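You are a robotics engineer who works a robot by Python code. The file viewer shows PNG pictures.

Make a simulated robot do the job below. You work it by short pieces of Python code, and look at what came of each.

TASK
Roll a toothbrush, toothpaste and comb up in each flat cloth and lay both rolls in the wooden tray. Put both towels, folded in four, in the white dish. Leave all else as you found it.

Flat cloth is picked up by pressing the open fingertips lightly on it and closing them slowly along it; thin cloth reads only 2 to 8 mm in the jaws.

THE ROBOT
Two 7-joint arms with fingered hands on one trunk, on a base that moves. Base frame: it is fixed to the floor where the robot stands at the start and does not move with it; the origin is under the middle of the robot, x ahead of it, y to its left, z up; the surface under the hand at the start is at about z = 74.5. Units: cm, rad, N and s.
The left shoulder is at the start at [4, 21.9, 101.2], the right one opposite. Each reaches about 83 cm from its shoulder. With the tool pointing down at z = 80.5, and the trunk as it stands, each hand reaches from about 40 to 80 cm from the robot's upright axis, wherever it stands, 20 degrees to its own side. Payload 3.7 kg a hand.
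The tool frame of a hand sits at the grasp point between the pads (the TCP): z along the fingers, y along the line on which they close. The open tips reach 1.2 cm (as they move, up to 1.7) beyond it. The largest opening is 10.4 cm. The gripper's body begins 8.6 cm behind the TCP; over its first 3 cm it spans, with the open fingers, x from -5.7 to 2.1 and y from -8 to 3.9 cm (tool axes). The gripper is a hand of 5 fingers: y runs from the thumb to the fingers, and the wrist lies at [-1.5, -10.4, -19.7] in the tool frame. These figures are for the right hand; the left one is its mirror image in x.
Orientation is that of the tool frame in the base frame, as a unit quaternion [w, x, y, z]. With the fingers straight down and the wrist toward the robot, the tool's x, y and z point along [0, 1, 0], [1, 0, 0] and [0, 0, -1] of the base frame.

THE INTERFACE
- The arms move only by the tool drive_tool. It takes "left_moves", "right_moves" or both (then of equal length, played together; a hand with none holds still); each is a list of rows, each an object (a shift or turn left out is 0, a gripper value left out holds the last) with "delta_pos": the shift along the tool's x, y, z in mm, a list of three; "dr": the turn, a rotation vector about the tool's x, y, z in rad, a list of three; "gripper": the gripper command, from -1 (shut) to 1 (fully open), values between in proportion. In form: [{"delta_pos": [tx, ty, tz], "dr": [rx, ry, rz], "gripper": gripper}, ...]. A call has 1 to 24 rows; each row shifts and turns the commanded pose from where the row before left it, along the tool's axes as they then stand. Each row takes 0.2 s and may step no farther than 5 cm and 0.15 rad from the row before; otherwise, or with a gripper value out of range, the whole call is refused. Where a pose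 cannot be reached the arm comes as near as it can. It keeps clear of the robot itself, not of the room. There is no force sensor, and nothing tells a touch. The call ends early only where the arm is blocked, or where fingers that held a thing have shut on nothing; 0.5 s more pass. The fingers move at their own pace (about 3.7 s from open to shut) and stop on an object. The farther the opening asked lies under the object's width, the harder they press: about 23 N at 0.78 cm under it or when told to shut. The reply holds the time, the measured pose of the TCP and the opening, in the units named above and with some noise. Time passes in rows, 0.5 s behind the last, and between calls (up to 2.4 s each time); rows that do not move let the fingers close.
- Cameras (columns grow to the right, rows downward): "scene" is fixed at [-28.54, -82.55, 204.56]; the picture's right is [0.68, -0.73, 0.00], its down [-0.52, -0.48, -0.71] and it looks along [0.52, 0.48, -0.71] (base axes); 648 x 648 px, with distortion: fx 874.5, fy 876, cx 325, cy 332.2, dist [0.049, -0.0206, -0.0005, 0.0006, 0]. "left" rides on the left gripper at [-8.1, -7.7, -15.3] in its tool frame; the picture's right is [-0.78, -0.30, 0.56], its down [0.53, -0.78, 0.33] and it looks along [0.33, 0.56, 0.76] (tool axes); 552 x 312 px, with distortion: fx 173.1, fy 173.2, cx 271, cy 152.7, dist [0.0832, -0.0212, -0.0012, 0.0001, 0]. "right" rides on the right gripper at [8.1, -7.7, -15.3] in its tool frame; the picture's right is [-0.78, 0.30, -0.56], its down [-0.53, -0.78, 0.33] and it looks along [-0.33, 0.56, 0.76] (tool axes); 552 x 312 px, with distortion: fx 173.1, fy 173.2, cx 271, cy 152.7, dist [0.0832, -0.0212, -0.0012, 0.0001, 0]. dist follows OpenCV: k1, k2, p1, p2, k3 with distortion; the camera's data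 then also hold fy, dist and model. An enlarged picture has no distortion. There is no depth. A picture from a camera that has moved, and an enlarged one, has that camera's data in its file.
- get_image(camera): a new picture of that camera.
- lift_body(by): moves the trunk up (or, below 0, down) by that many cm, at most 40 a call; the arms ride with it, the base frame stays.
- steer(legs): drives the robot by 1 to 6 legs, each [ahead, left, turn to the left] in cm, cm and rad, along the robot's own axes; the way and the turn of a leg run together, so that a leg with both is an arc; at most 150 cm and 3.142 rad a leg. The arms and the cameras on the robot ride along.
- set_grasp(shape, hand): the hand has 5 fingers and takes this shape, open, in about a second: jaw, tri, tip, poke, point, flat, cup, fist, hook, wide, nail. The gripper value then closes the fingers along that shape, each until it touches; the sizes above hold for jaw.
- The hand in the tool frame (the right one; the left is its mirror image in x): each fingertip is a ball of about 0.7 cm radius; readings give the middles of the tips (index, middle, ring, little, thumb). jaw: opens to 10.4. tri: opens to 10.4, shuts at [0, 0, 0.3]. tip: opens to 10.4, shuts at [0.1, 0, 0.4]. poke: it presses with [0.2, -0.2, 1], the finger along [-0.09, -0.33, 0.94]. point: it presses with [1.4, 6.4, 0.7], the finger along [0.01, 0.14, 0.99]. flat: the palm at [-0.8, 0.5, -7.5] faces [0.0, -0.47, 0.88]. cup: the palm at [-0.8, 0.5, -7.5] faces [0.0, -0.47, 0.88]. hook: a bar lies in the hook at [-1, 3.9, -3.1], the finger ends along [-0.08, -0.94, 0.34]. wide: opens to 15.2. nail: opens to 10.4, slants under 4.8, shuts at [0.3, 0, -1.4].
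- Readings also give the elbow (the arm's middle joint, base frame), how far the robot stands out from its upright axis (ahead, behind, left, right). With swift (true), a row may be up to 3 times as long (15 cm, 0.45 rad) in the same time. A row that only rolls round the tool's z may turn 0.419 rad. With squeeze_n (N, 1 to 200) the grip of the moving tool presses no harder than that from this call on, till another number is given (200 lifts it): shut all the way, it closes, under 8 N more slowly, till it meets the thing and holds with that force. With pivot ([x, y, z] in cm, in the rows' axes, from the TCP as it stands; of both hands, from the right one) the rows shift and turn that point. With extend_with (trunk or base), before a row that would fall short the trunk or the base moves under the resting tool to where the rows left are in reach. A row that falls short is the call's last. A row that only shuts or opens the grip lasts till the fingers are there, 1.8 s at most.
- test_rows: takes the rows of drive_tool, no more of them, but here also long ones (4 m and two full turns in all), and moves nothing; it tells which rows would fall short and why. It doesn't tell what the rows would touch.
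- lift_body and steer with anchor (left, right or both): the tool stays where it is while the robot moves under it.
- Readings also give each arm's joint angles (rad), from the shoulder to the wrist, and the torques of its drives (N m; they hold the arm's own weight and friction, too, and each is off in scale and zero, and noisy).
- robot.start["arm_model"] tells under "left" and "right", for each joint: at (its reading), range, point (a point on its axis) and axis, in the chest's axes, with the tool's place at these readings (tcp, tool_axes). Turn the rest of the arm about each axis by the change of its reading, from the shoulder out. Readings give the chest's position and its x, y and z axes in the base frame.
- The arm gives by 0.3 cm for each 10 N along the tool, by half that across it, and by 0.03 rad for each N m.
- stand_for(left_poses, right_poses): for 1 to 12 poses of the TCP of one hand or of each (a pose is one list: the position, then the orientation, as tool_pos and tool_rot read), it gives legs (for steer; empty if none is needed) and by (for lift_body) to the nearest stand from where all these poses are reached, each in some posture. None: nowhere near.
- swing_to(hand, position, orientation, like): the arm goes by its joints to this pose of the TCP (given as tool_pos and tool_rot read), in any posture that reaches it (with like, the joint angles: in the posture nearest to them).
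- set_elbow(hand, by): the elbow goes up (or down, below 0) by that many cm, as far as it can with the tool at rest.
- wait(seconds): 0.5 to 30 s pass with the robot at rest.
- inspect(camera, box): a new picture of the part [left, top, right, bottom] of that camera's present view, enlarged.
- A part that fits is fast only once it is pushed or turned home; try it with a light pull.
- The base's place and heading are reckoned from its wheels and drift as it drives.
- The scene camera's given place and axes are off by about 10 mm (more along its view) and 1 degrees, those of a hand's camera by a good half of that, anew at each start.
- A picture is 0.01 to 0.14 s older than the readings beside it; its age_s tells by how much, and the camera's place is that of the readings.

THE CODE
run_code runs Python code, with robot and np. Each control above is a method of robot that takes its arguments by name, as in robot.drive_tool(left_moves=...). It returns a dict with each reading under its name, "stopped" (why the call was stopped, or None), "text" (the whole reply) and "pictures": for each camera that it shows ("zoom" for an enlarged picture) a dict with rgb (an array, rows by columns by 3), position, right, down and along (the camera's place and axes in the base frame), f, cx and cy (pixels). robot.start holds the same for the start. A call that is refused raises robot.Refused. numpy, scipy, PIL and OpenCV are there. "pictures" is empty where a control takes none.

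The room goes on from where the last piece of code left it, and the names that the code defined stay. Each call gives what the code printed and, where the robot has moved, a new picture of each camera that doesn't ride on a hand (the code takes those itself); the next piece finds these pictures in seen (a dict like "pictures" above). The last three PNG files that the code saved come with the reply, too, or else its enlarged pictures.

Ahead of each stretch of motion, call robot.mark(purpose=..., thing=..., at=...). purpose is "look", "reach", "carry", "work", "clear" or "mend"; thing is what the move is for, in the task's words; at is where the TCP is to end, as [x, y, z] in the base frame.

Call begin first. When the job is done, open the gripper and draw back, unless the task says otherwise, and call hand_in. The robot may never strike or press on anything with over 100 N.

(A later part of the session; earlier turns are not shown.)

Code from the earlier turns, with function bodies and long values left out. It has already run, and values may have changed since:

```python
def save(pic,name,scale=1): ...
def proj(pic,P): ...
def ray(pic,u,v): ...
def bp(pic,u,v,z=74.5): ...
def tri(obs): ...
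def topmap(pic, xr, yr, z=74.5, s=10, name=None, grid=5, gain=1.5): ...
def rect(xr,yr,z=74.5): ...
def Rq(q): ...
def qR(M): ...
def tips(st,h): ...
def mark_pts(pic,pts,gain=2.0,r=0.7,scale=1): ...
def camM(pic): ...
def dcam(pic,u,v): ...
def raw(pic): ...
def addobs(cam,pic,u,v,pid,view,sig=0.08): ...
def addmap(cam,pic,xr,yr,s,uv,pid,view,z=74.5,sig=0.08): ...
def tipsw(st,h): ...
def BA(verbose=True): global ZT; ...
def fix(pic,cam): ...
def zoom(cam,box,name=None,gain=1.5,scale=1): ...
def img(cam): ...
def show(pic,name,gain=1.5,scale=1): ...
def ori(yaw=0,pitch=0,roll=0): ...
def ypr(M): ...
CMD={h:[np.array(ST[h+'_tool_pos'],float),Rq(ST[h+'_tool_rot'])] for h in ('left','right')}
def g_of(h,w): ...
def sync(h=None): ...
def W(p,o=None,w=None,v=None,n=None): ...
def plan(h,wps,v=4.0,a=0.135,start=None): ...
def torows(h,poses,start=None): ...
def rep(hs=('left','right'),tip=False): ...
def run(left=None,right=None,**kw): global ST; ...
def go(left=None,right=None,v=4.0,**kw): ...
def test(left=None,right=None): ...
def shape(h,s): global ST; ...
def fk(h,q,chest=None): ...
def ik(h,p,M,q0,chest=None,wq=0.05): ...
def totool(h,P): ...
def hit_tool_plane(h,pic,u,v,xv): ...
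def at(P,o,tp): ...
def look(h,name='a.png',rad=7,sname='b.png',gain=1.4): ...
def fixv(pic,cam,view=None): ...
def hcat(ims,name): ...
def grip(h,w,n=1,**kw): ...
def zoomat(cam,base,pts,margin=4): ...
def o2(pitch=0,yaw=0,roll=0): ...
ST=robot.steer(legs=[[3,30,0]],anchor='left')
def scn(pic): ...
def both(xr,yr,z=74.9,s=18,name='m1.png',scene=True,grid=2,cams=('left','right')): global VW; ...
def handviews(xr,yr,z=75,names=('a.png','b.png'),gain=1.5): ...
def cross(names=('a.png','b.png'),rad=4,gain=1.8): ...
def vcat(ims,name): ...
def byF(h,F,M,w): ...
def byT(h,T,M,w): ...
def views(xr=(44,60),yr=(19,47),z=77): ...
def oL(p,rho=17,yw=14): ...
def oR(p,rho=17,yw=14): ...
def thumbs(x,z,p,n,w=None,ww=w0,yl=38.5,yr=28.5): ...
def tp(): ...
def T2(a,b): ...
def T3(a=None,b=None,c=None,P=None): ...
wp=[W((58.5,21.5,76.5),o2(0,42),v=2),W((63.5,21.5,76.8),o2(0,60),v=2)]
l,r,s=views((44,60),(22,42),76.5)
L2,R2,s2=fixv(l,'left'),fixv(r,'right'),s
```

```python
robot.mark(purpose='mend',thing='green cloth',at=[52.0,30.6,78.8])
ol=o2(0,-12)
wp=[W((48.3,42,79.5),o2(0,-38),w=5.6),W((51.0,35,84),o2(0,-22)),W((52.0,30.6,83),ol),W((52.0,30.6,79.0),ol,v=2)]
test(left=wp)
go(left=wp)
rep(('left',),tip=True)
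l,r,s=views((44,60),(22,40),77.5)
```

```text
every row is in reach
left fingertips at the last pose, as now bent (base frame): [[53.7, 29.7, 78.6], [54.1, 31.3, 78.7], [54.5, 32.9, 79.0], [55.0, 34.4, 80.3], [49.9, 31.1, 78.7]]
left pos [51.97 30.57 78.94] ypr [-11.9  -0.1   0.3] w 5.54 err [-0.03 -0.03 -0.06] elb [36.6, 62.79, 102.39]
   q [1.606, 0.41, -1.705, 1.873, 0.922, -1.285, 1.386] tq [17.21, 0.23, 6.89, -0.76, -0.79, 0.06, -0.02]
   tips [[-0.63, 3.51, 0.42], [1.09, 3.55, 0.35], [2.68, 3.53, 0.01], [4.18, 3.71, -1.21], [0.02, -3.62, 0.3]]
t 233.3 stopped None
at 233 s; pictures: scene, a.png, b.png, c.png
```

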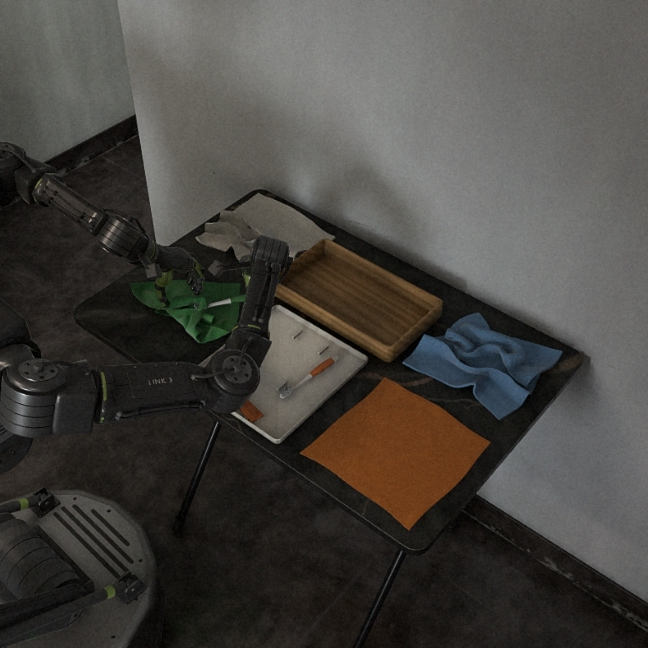

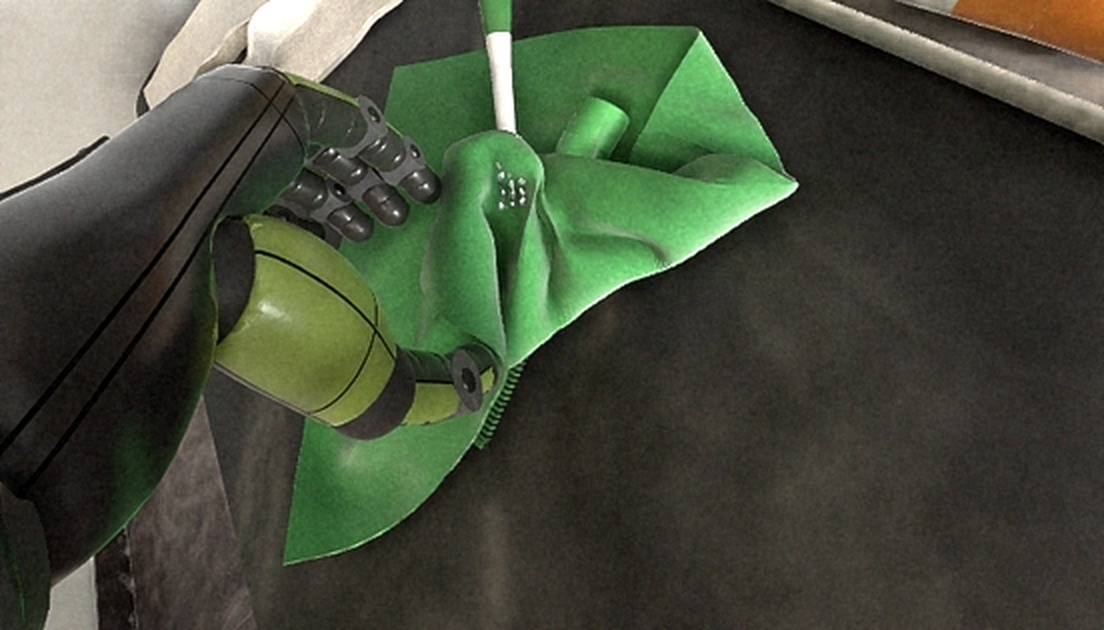

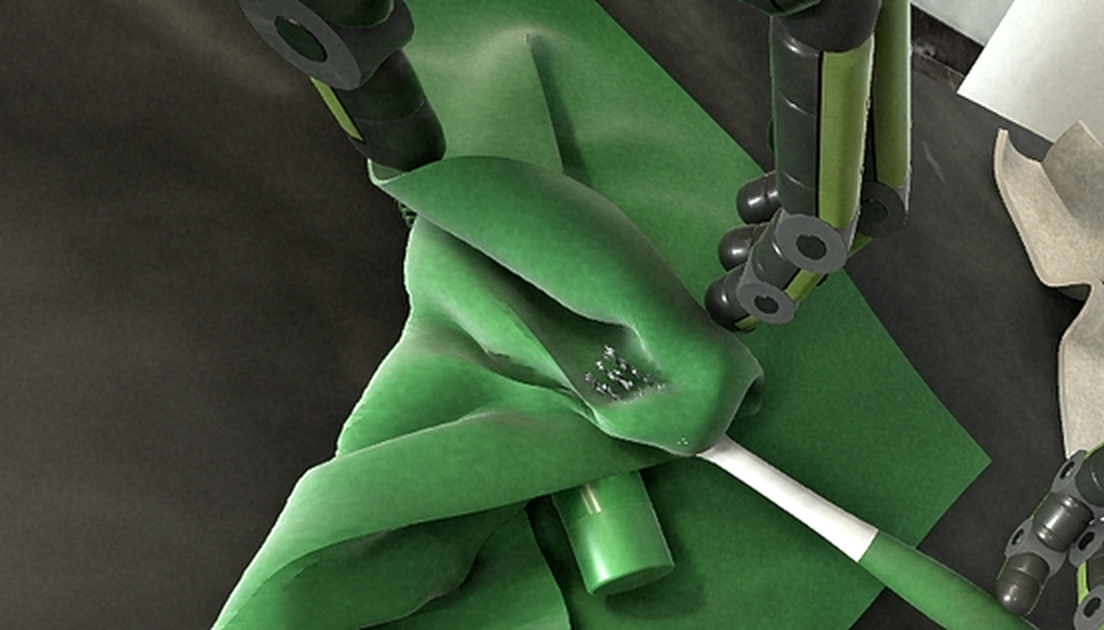

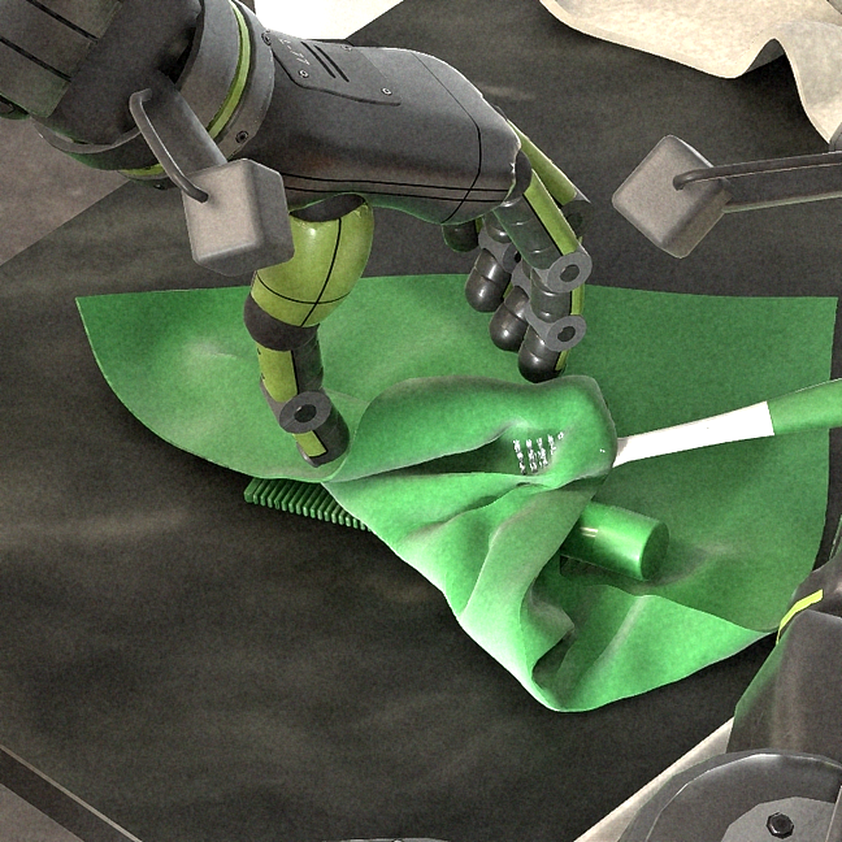

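```python
go(left=[W((52.1,30.0,78.6),ol,w=0,n=3),W(None,n=6)],squeeze_n=10)
print('w',ST['left_grip_width'])
go(left=[W((52.6,29.8,83.5),ol,v=1.3)])
rep()
l,r,s=views((44,60),(22,40),79)
```

```text
w 0.0
left pos [52.52 29.82 83.45] ypr [-12.   -0.    0.4] w 0.0 err [-0.08  0.02 -0.05] elb [36.6, 62.1, 105.11]
   q [1.691, 0.387, -1.655, 1.84, 1.037, -1.321, 1.335] tq [16.85, 0.72, 7.15, -1.67, -0.7, 0.2, -0.1]
right pos [63.52 21.47 76.78] ypr [60.1 -0.3  0.2] w 0.16 err [ 0.02 -0.03 -0.02] elb [34.8, -3.8, 92.31]
   q [1.22, 0.438, -1.072, 1.176, 1.421, -1.157, -0.464] tq [23.63, 0.36, 5.63, 2.72, 0.25, 0.86, 0.1]
t 237.2 stopped None
at 237 s; pictures: scene, a.png, b.png, c.png
```

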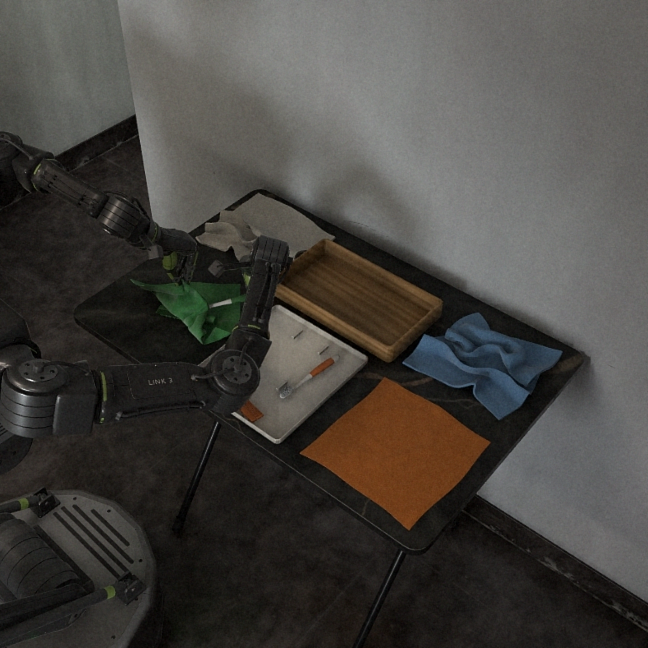

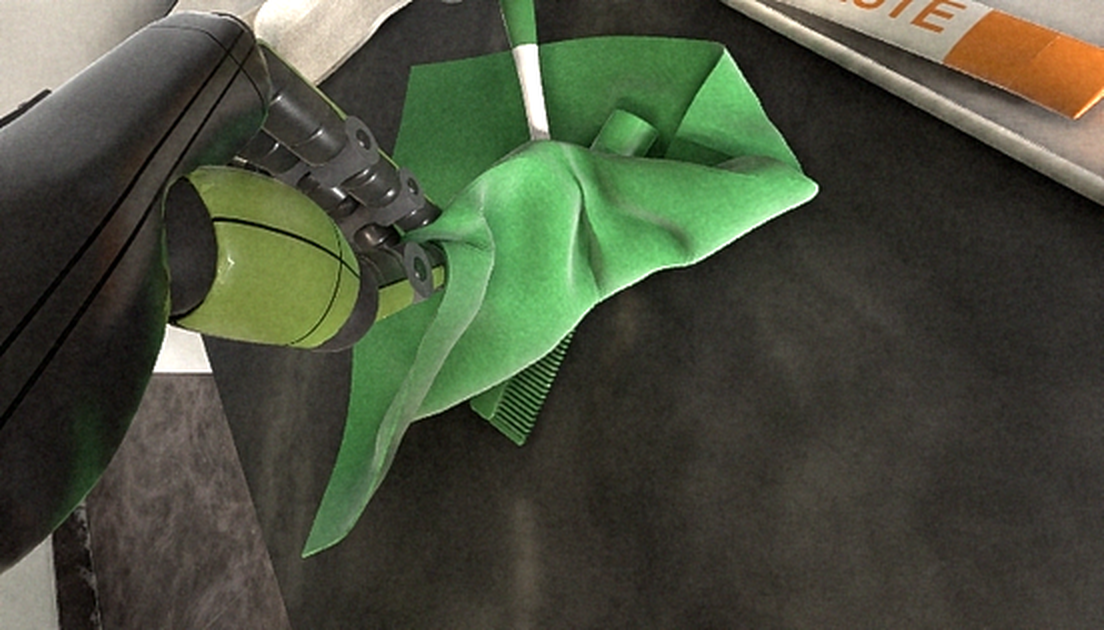

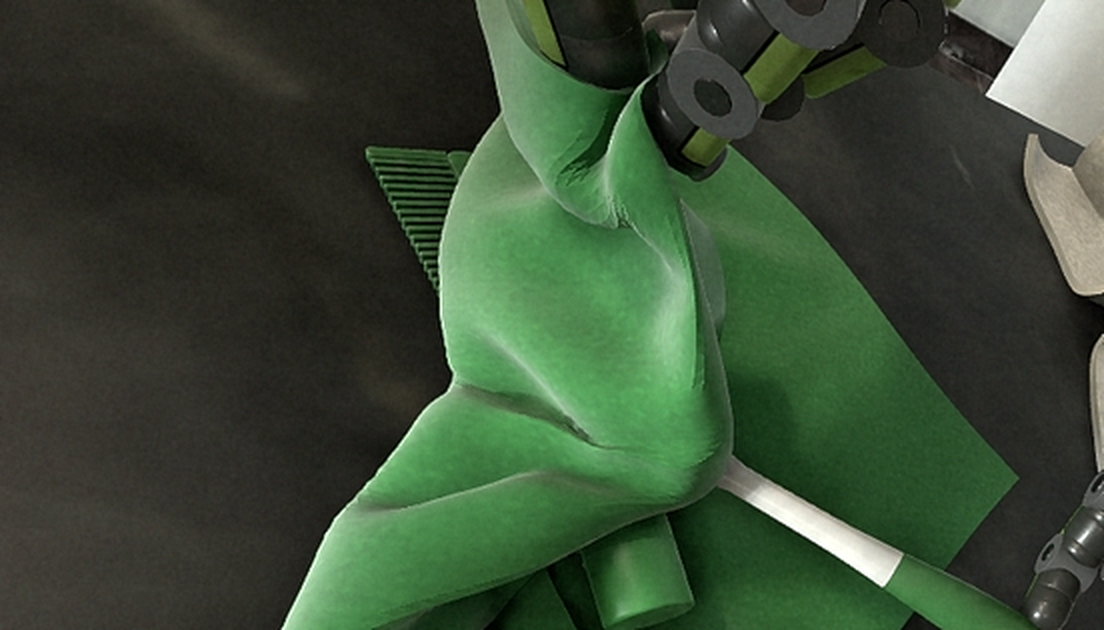

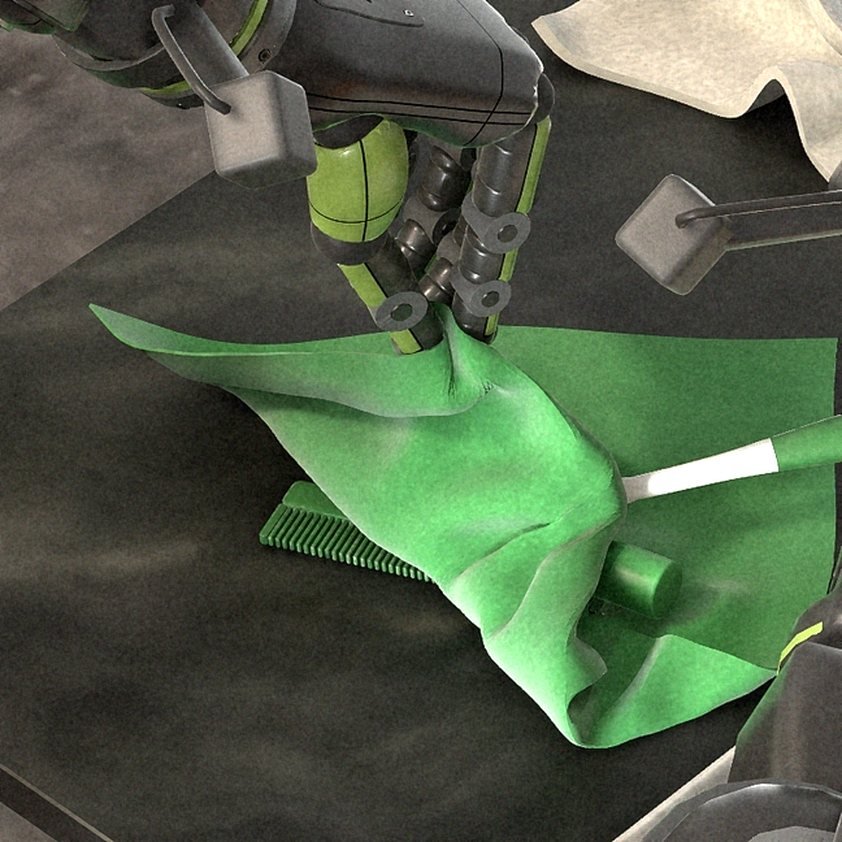

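```python
go(left=[W((52.6,30.0,87.5),ol,v=1.0)])
rep()
l,r,s=views((44,62),(20,40),80)
```

```text
left pos [52.56 30.03 87.4 ] ypr [-12.   -0.1   0.3] w 0.0 err [-0.04  0.03 -0.1 ] elb [36.2, 62.29, 107.18]
   q [1.758, 0.394, -1.609, 1.829, 1.124, -1.358, 1.288] tq [16.75, 0.05, 7.09, -2.06, -0.84, 0.1, -0.08]
right pos [63.56 21.45 76.8 ] ypr [60.1 -0.1  0. ] w 0.19 err [ 0.06 -0.05 -0.  ] elb [34.8, -3.7, 92.48]
   q [1.218, 0.438, -1.073, 1.176, 1.415, -1.155, -0.463] tq [23.62, 1.36, 5.48, 2.52, 0.13, 0.76, 0.08]
t 238.7 stopped None
at 239 s; pictures: scene, a.png, b.png, c.png
```

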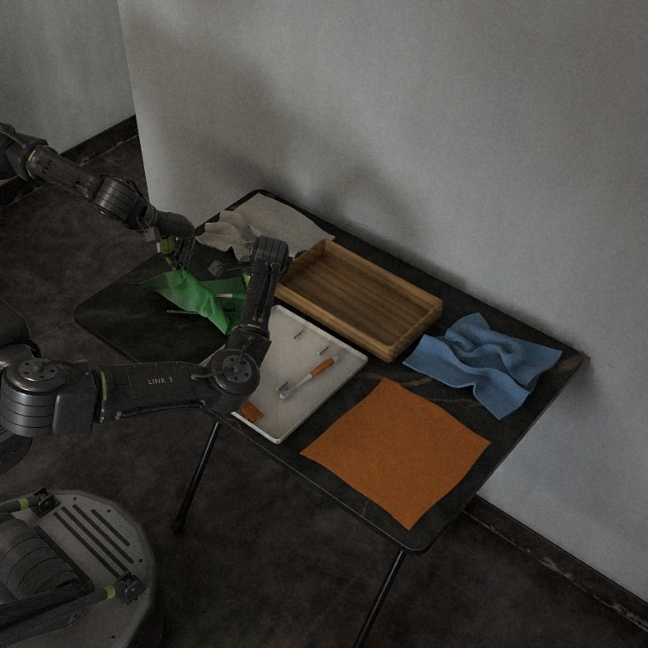

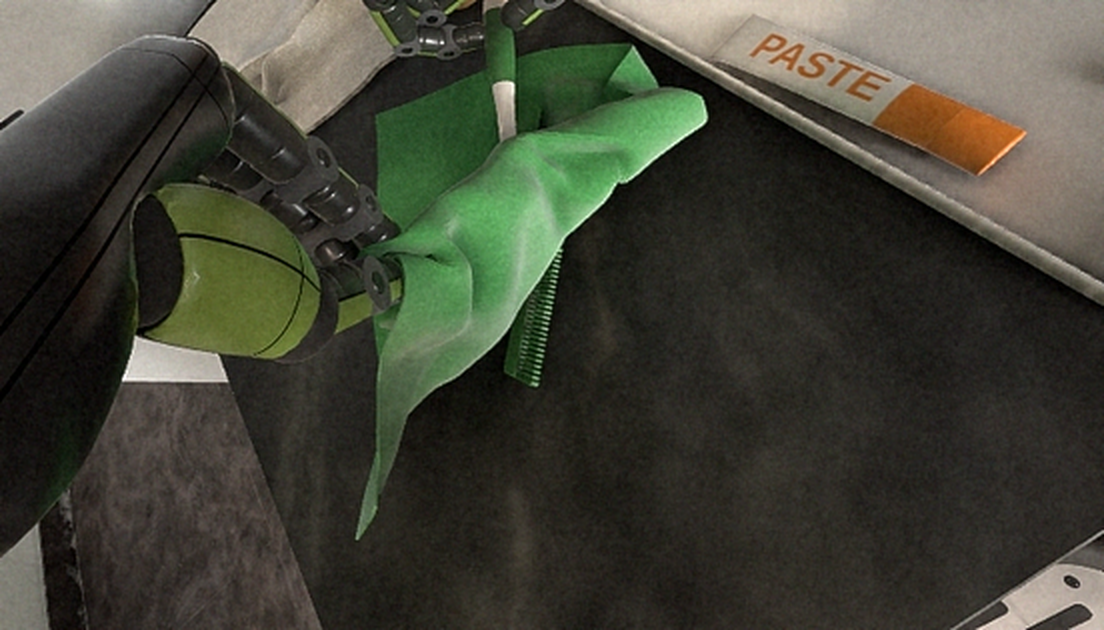

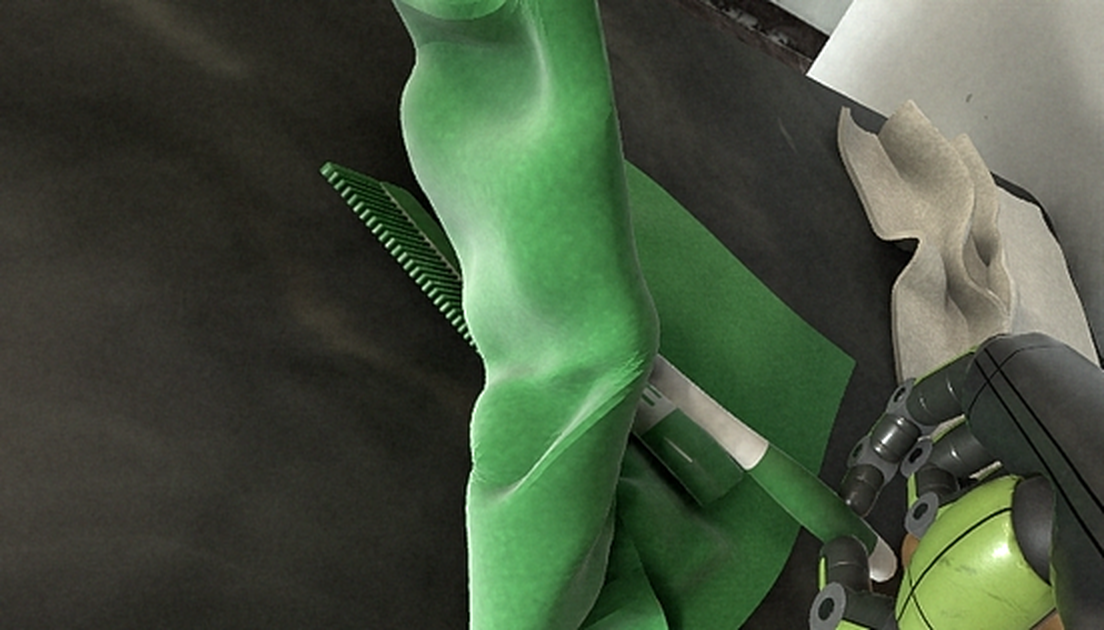

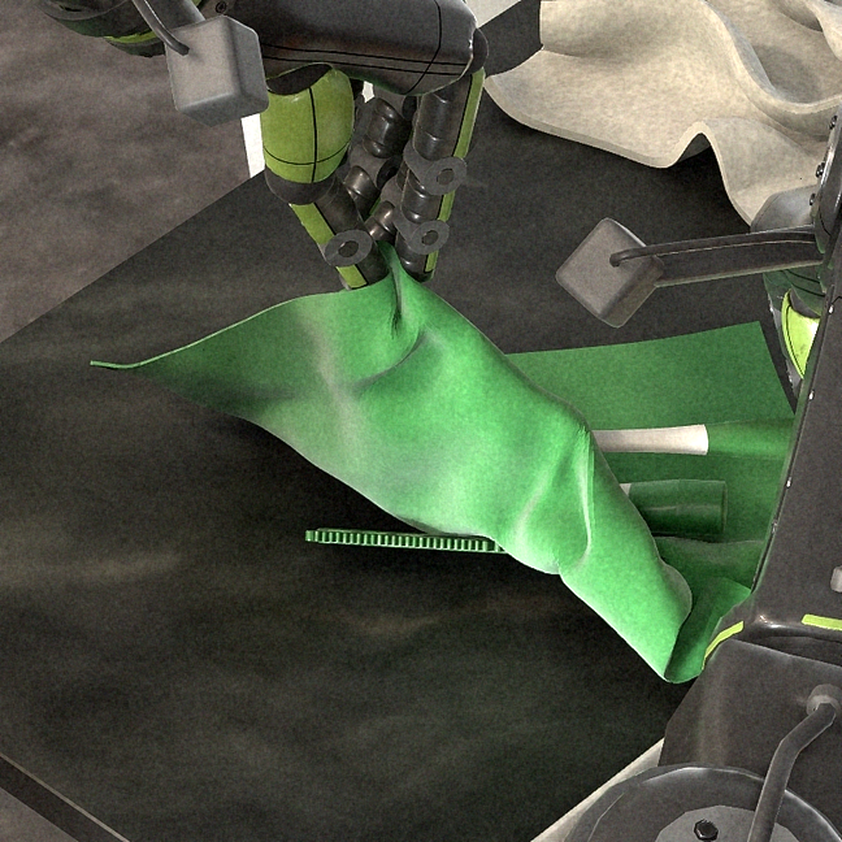

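```python
robot.mark(purpose='mend',thing='green cloth',at=[47.5,33.2,83.5])
go(left=[W((50.5,31.5,85.0),ol,v=1.2),W((47.5,33.2,83.5),ol,v=0.8)])
rep()
l,r,s=views((42,64),(18,40),78)
```

```text
left pos [47.66 33.13 83.48] ypr [-11.9  -0.2   0. ] w 0.0 err [ 0.16 -0.07 -0.02] elb [35.0, 65.99, 105.02]
   q [1.691, 0.52, -1.646, 2.082, 1.011, -1.384, 1.431] tq [14.47, 0.87, 5.81, -0.23, 0.22, -0.68, -0.24]
right pos [63.4  21.64 76.87] ypr [60.2 -0.1  0.1] w 0.19 err [-0.1   0.14  0.07] elb [34.8, -3.7, 92.48]
   q [1.218, 0.438, -1.075, 1.183, 1.415, -1.155, -0.457] tq [24.58, 4.92, 5.71, 0.85, -1.34, 1.36, -0.09]
t 240.6 stopped None
at 244 s; pictures: scene, a.png, b.png, c.png
```

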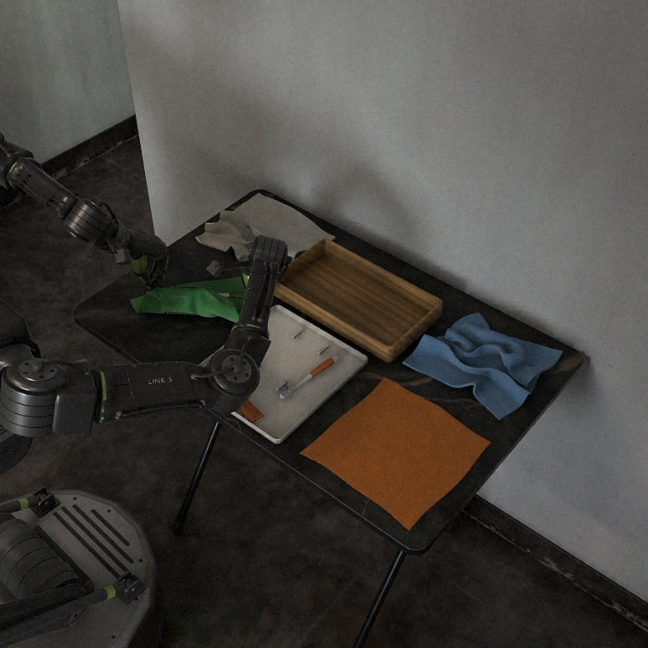

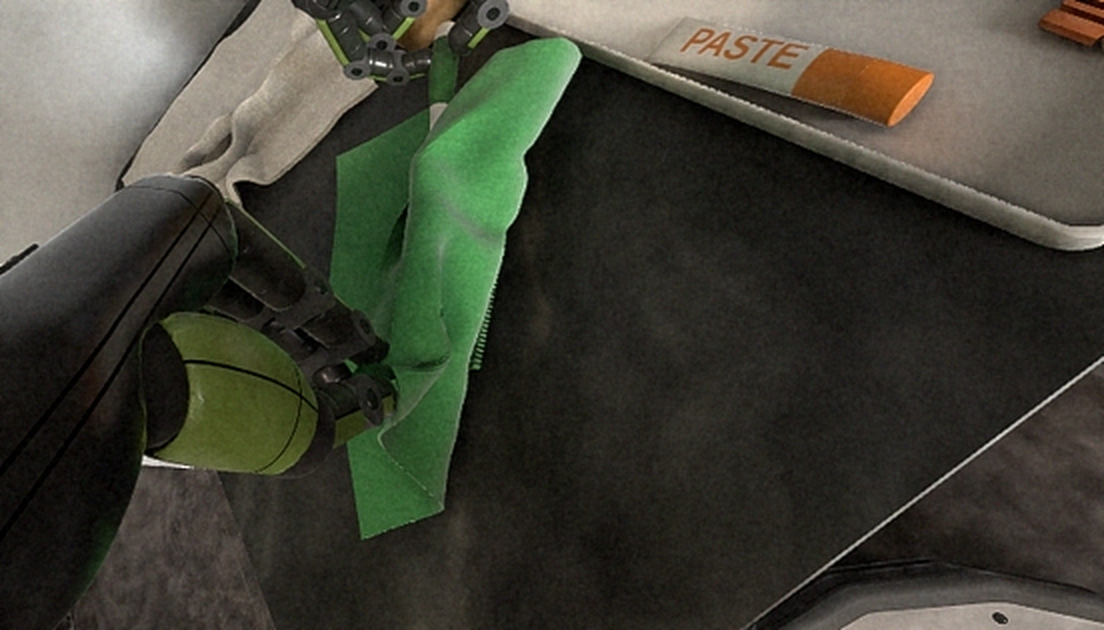

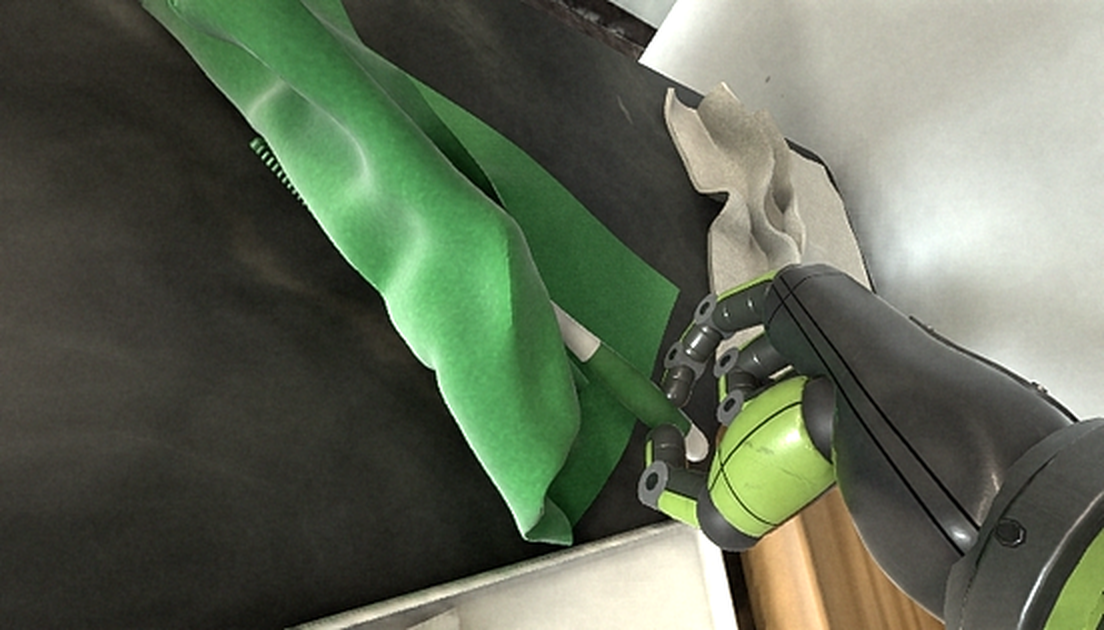

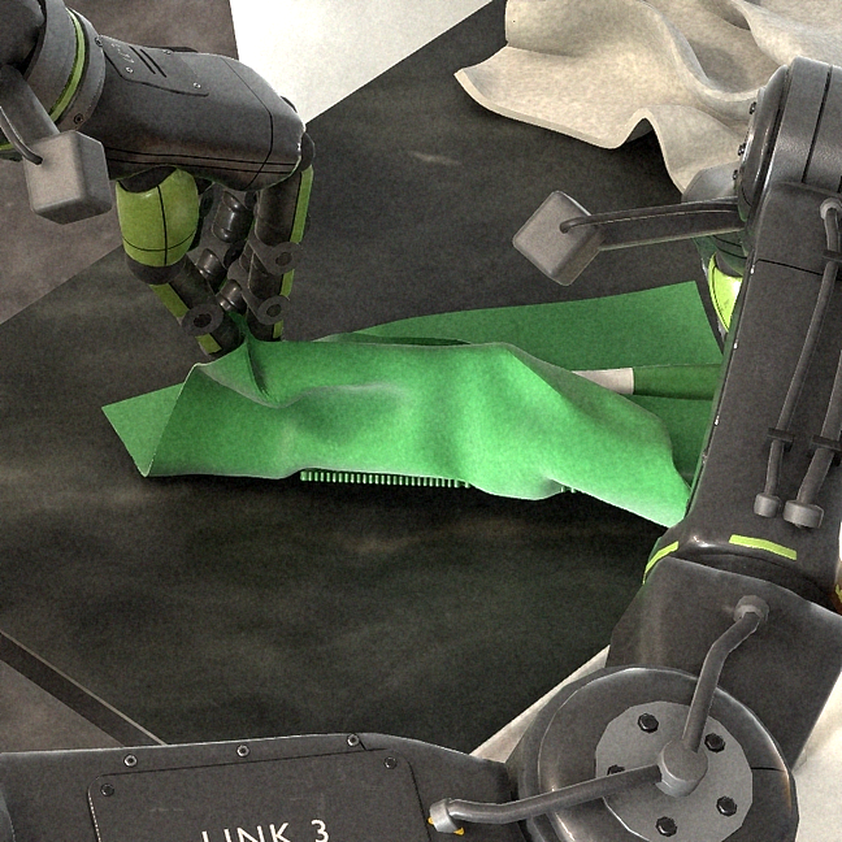

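```python
def jac(h):
    q=np.array(ST[h+'_joint angles']); return q
tq0=np.array([23.62,0.9,5.55,2.6,0.15,0.8,0.08])
u=np.array([-0.78,0.56,0.27]); u/=np.linalg.norm(u)
p=CMD['left'][0].copy()
for k in range(2):
    p=p+u*0.6
    ok=go(left=[W(p,ol,n=2)],right=[W(None,n=2)],squeeze_n=14)
    print(k,ok,(np.array(ST['right_joint torques'])-tq0).round(2),ST['left_grip_width'],ST['right_grip_width'],(np.array(ST['left_tool_pos'])-p).round(2))
    if not ok or abs(ST['right_joint torques'][4]-tq0[4])<0.6 or abs(ST['right_joint torques'][4]-tq0[4])>3.0: break
l,r,s=views((42,64),(18,40),78)
```

```text
0 True [ 1.26  3.95  0.14 -1.93 -1.53  0.52 -0.19] 0.0 0.23 [ 0.17 -0.05 -0.02]
1 True [ 1.13  5.2   0.22 -2.37 -1.94  0.59 -0.24] 0.0 0.24 [ 0.18 -0.06 -0.04]
at 253 s; pictures: scene, a.png, b.png, c.png
```

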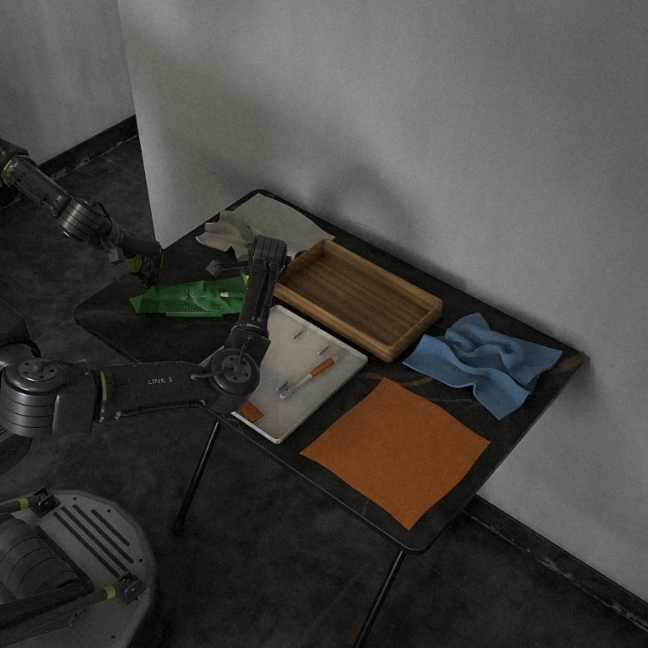

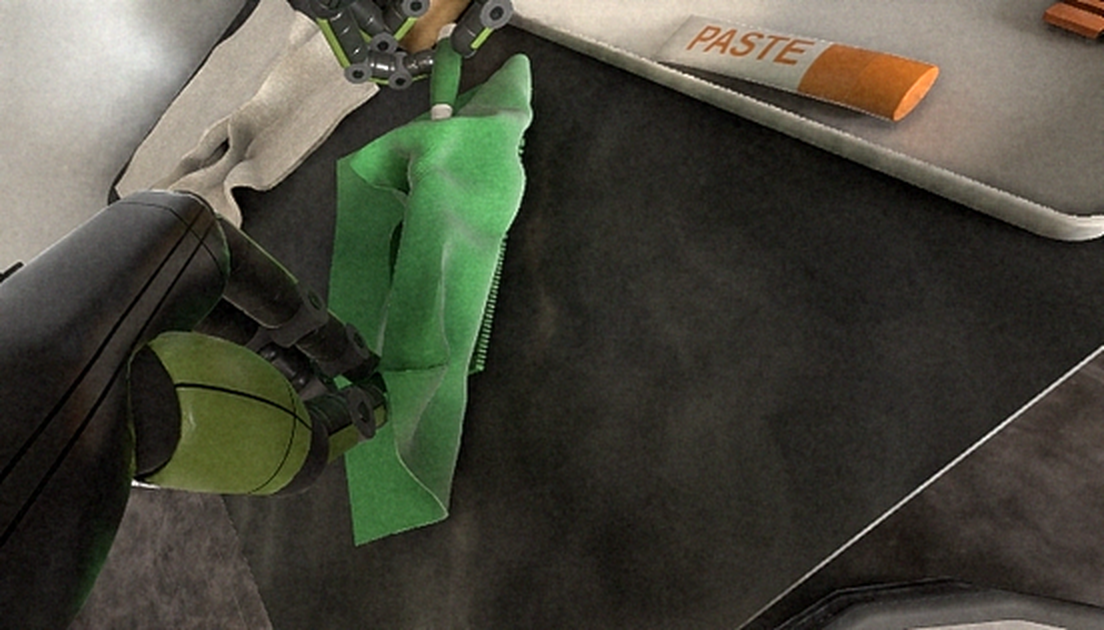

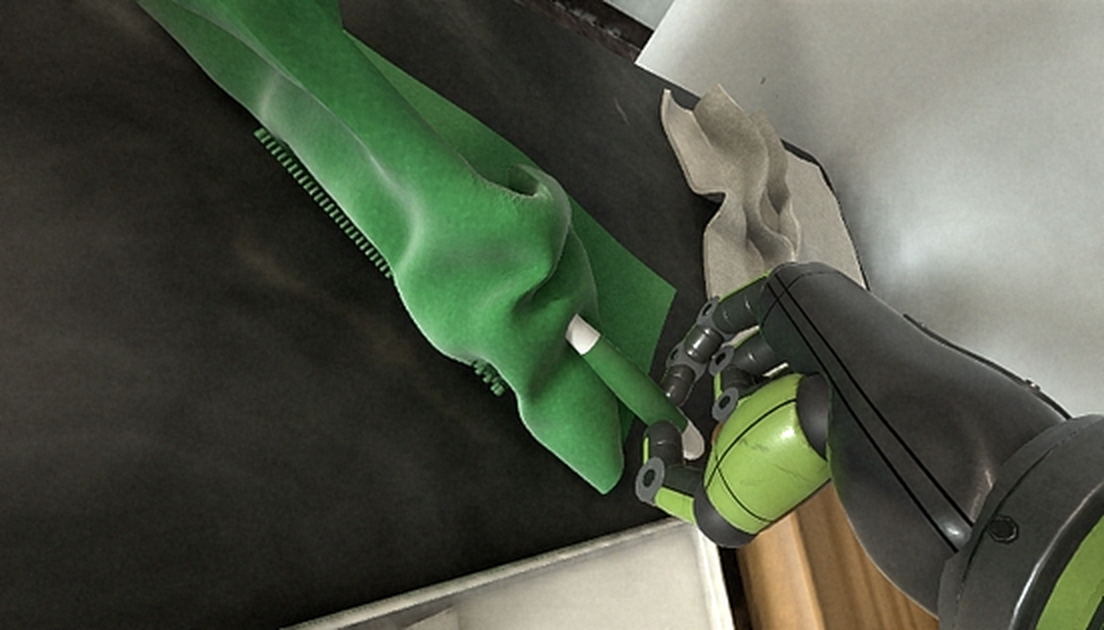

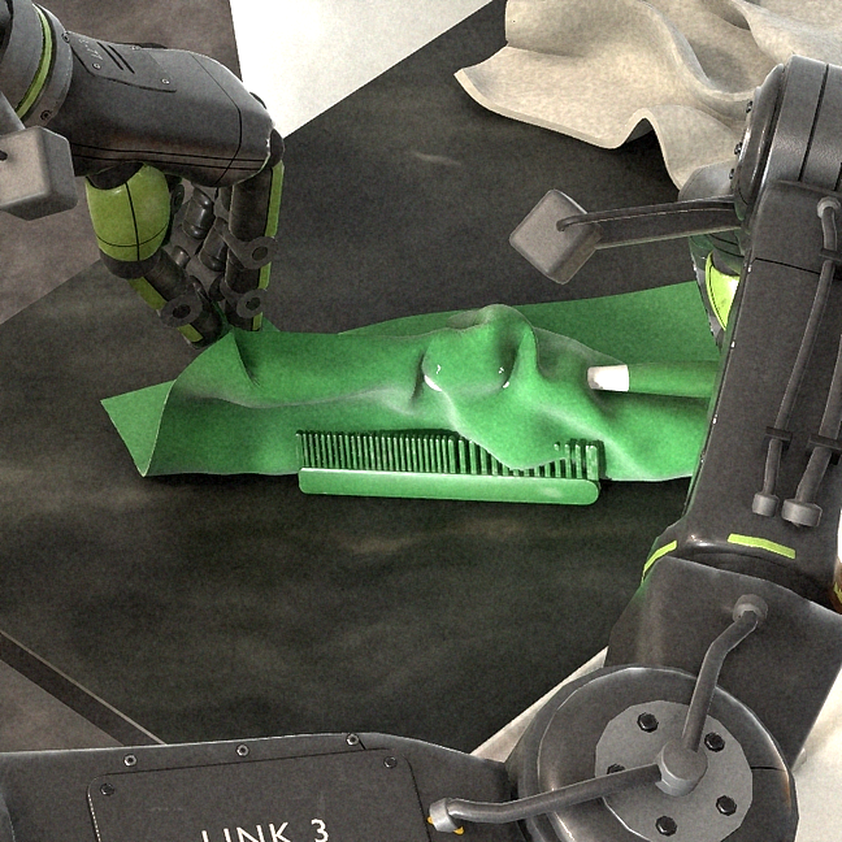

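```python
robot.mark(purpose='mend',thing='green cloth',at=[50.5,31,82.5])
go(left=[W((50.5,31.0,82.5),ol,v=1.0)],right=[W(None,n=1)],squeeze_n=10)
rep()
l,r,s=views((46,64),(18,36),78)
show(l,'a.png',1.9,2); show(r,'b.png',1.9,2); show(s,'c.png',2.2,1.3)
```

```text
left pos [50.51 31.07 82.45] ypr [-12.    0.2  -0. ] w 0.0 err [ 0.01  0.07 -0.05] elb [36.09, 63.7, 104.51]
   q [1.669, 0.442, -1.66, 1.941, 1.002, -1.337, 1.384] tq [15.7, 0.64, 6.86, -1.13, -0.83, 0.2, -0.09]
right pos [63.53 21.53 76.8 ] ypr [60.1 -0.1 -0.1] w 0.16 err [ 0.03  0.03 -0.  ] elb [34.79, -3.71, 92.42]
   q [1.216, 0.436, -1.075, 1.18, 1.412, -1.154, -0.461] tq [23.95, -0.12, 5.57, 3.19, 0.32, 0.91, 0.19]
t 255.8 stopped None
at 256 s; pictures: scene, a.png, b.png, c.png
```

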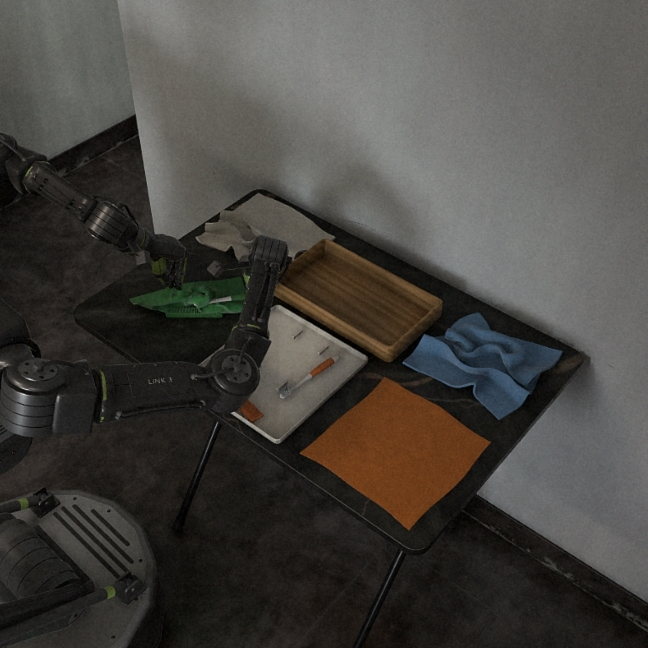

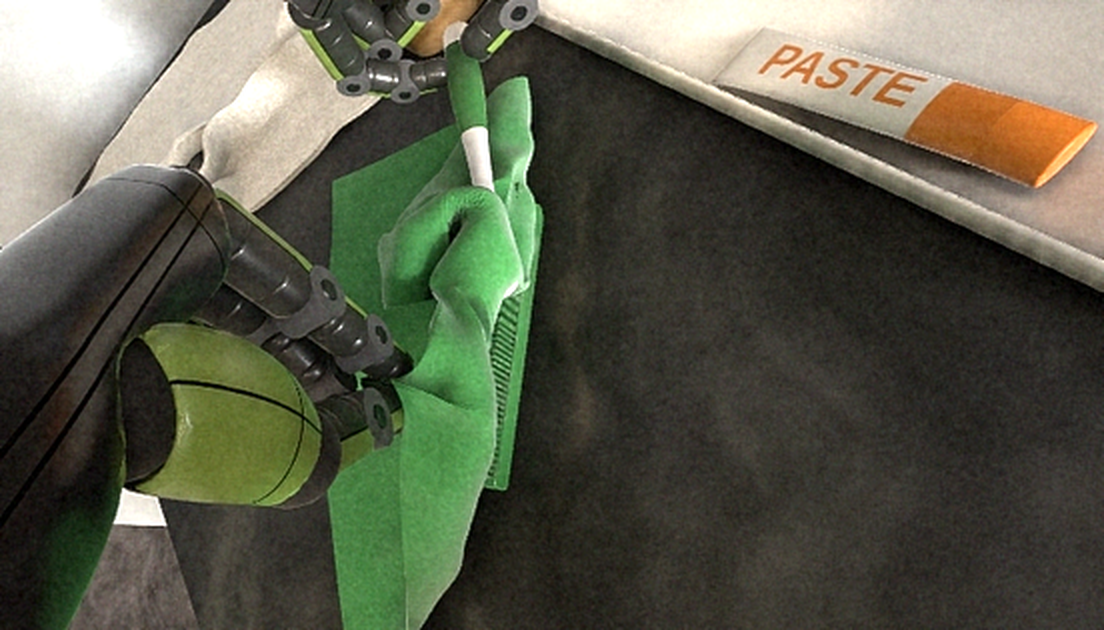

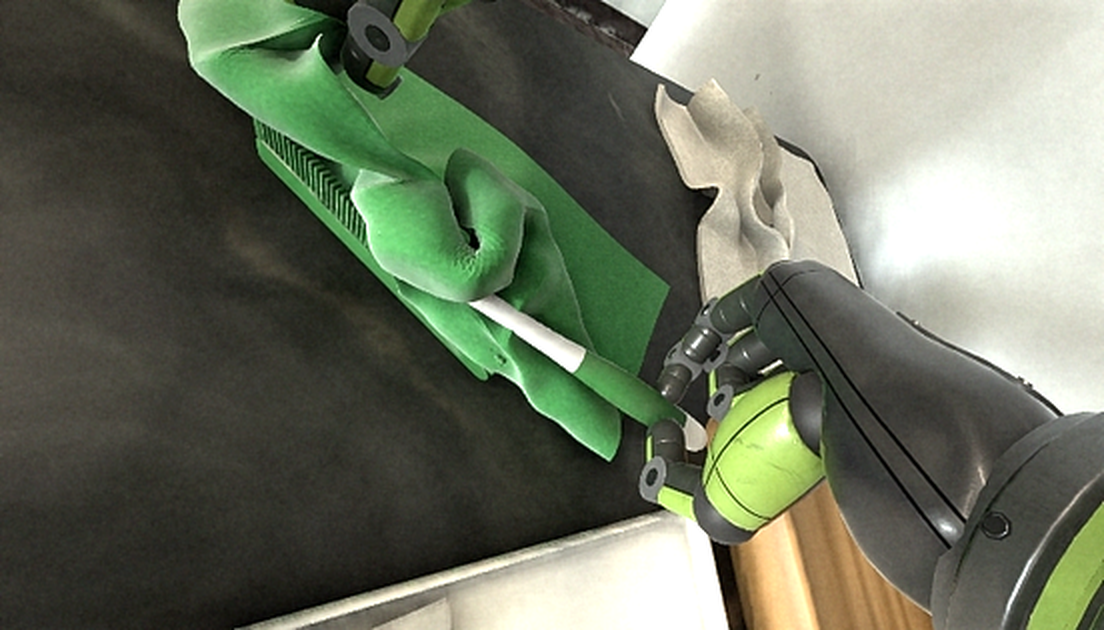

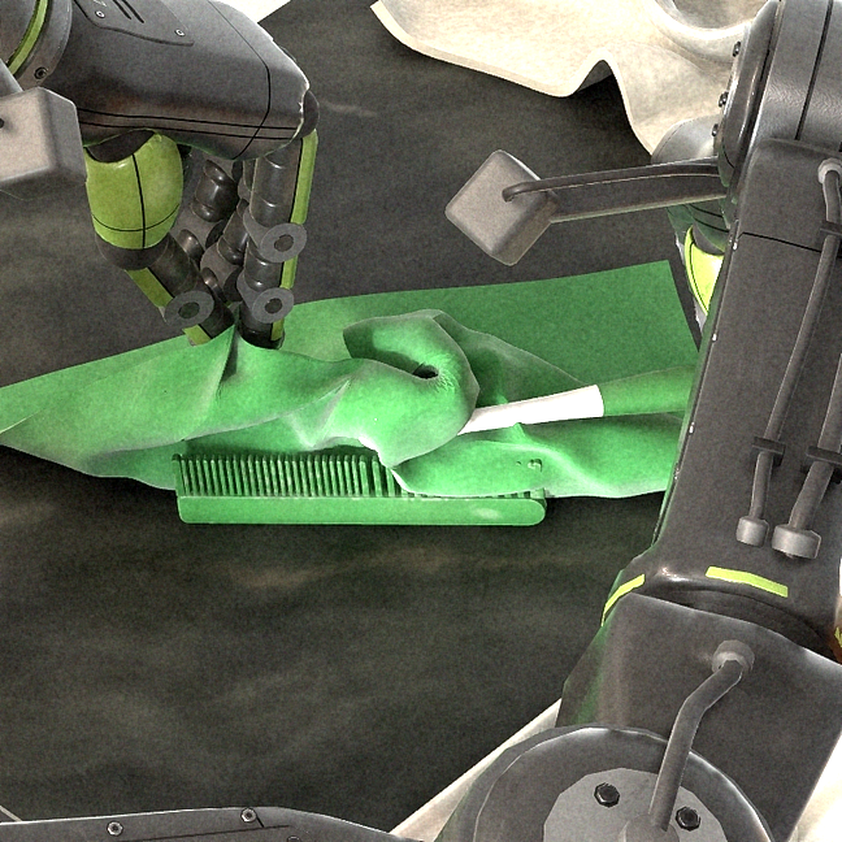

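```python
robot.mark(purpose='mend',thing='green cloth',at=[53.2,29.5,88])
orr=CMD['right'][1]
go(left=[W((53.0,29.8,85.0),ol,n=5)],right=[W((63.3,21.8,74.6),orr,n=5)],squeeze_n=16)
rep()
l,r,s=views((46,66),(18,36),79)
show(l,'a.png',1.9,2); show(r,'b.png',1.9,2); show(s,'c.png',2.2,1.3)
```

```text
left pos [53.05 29.86 84.95] ypr [-12.    0.2  -0. ] w 0.0 err [ 0.05  0.06 -0.05] elb [36.5, 62.09, 105.91]
   q [1.716, 0.389, -1.639, 1.815, 1.08, -1.319, 1.3] tq [17.04, 0.38, 6.77, -1.28, -0.87, 0.23, 0.0]
right pos [63.31 21.79 74.7 ] ypr [60.1 -0.1  0. ] w 0.15 err [ 0.01 -0.01  0.1 ] elb [34.51, -3.58, 91.4]
   q [1.182, 0.431, -1.08, 1.175, 1.398, -1.122, -0.471] tq [21.94, 0.64, 5.03, 3.28, 0.29, 0.61, 0.11]
t 257.2 stopped None
at 261 s; pictures: scene, a.png, b.png, c.png
```

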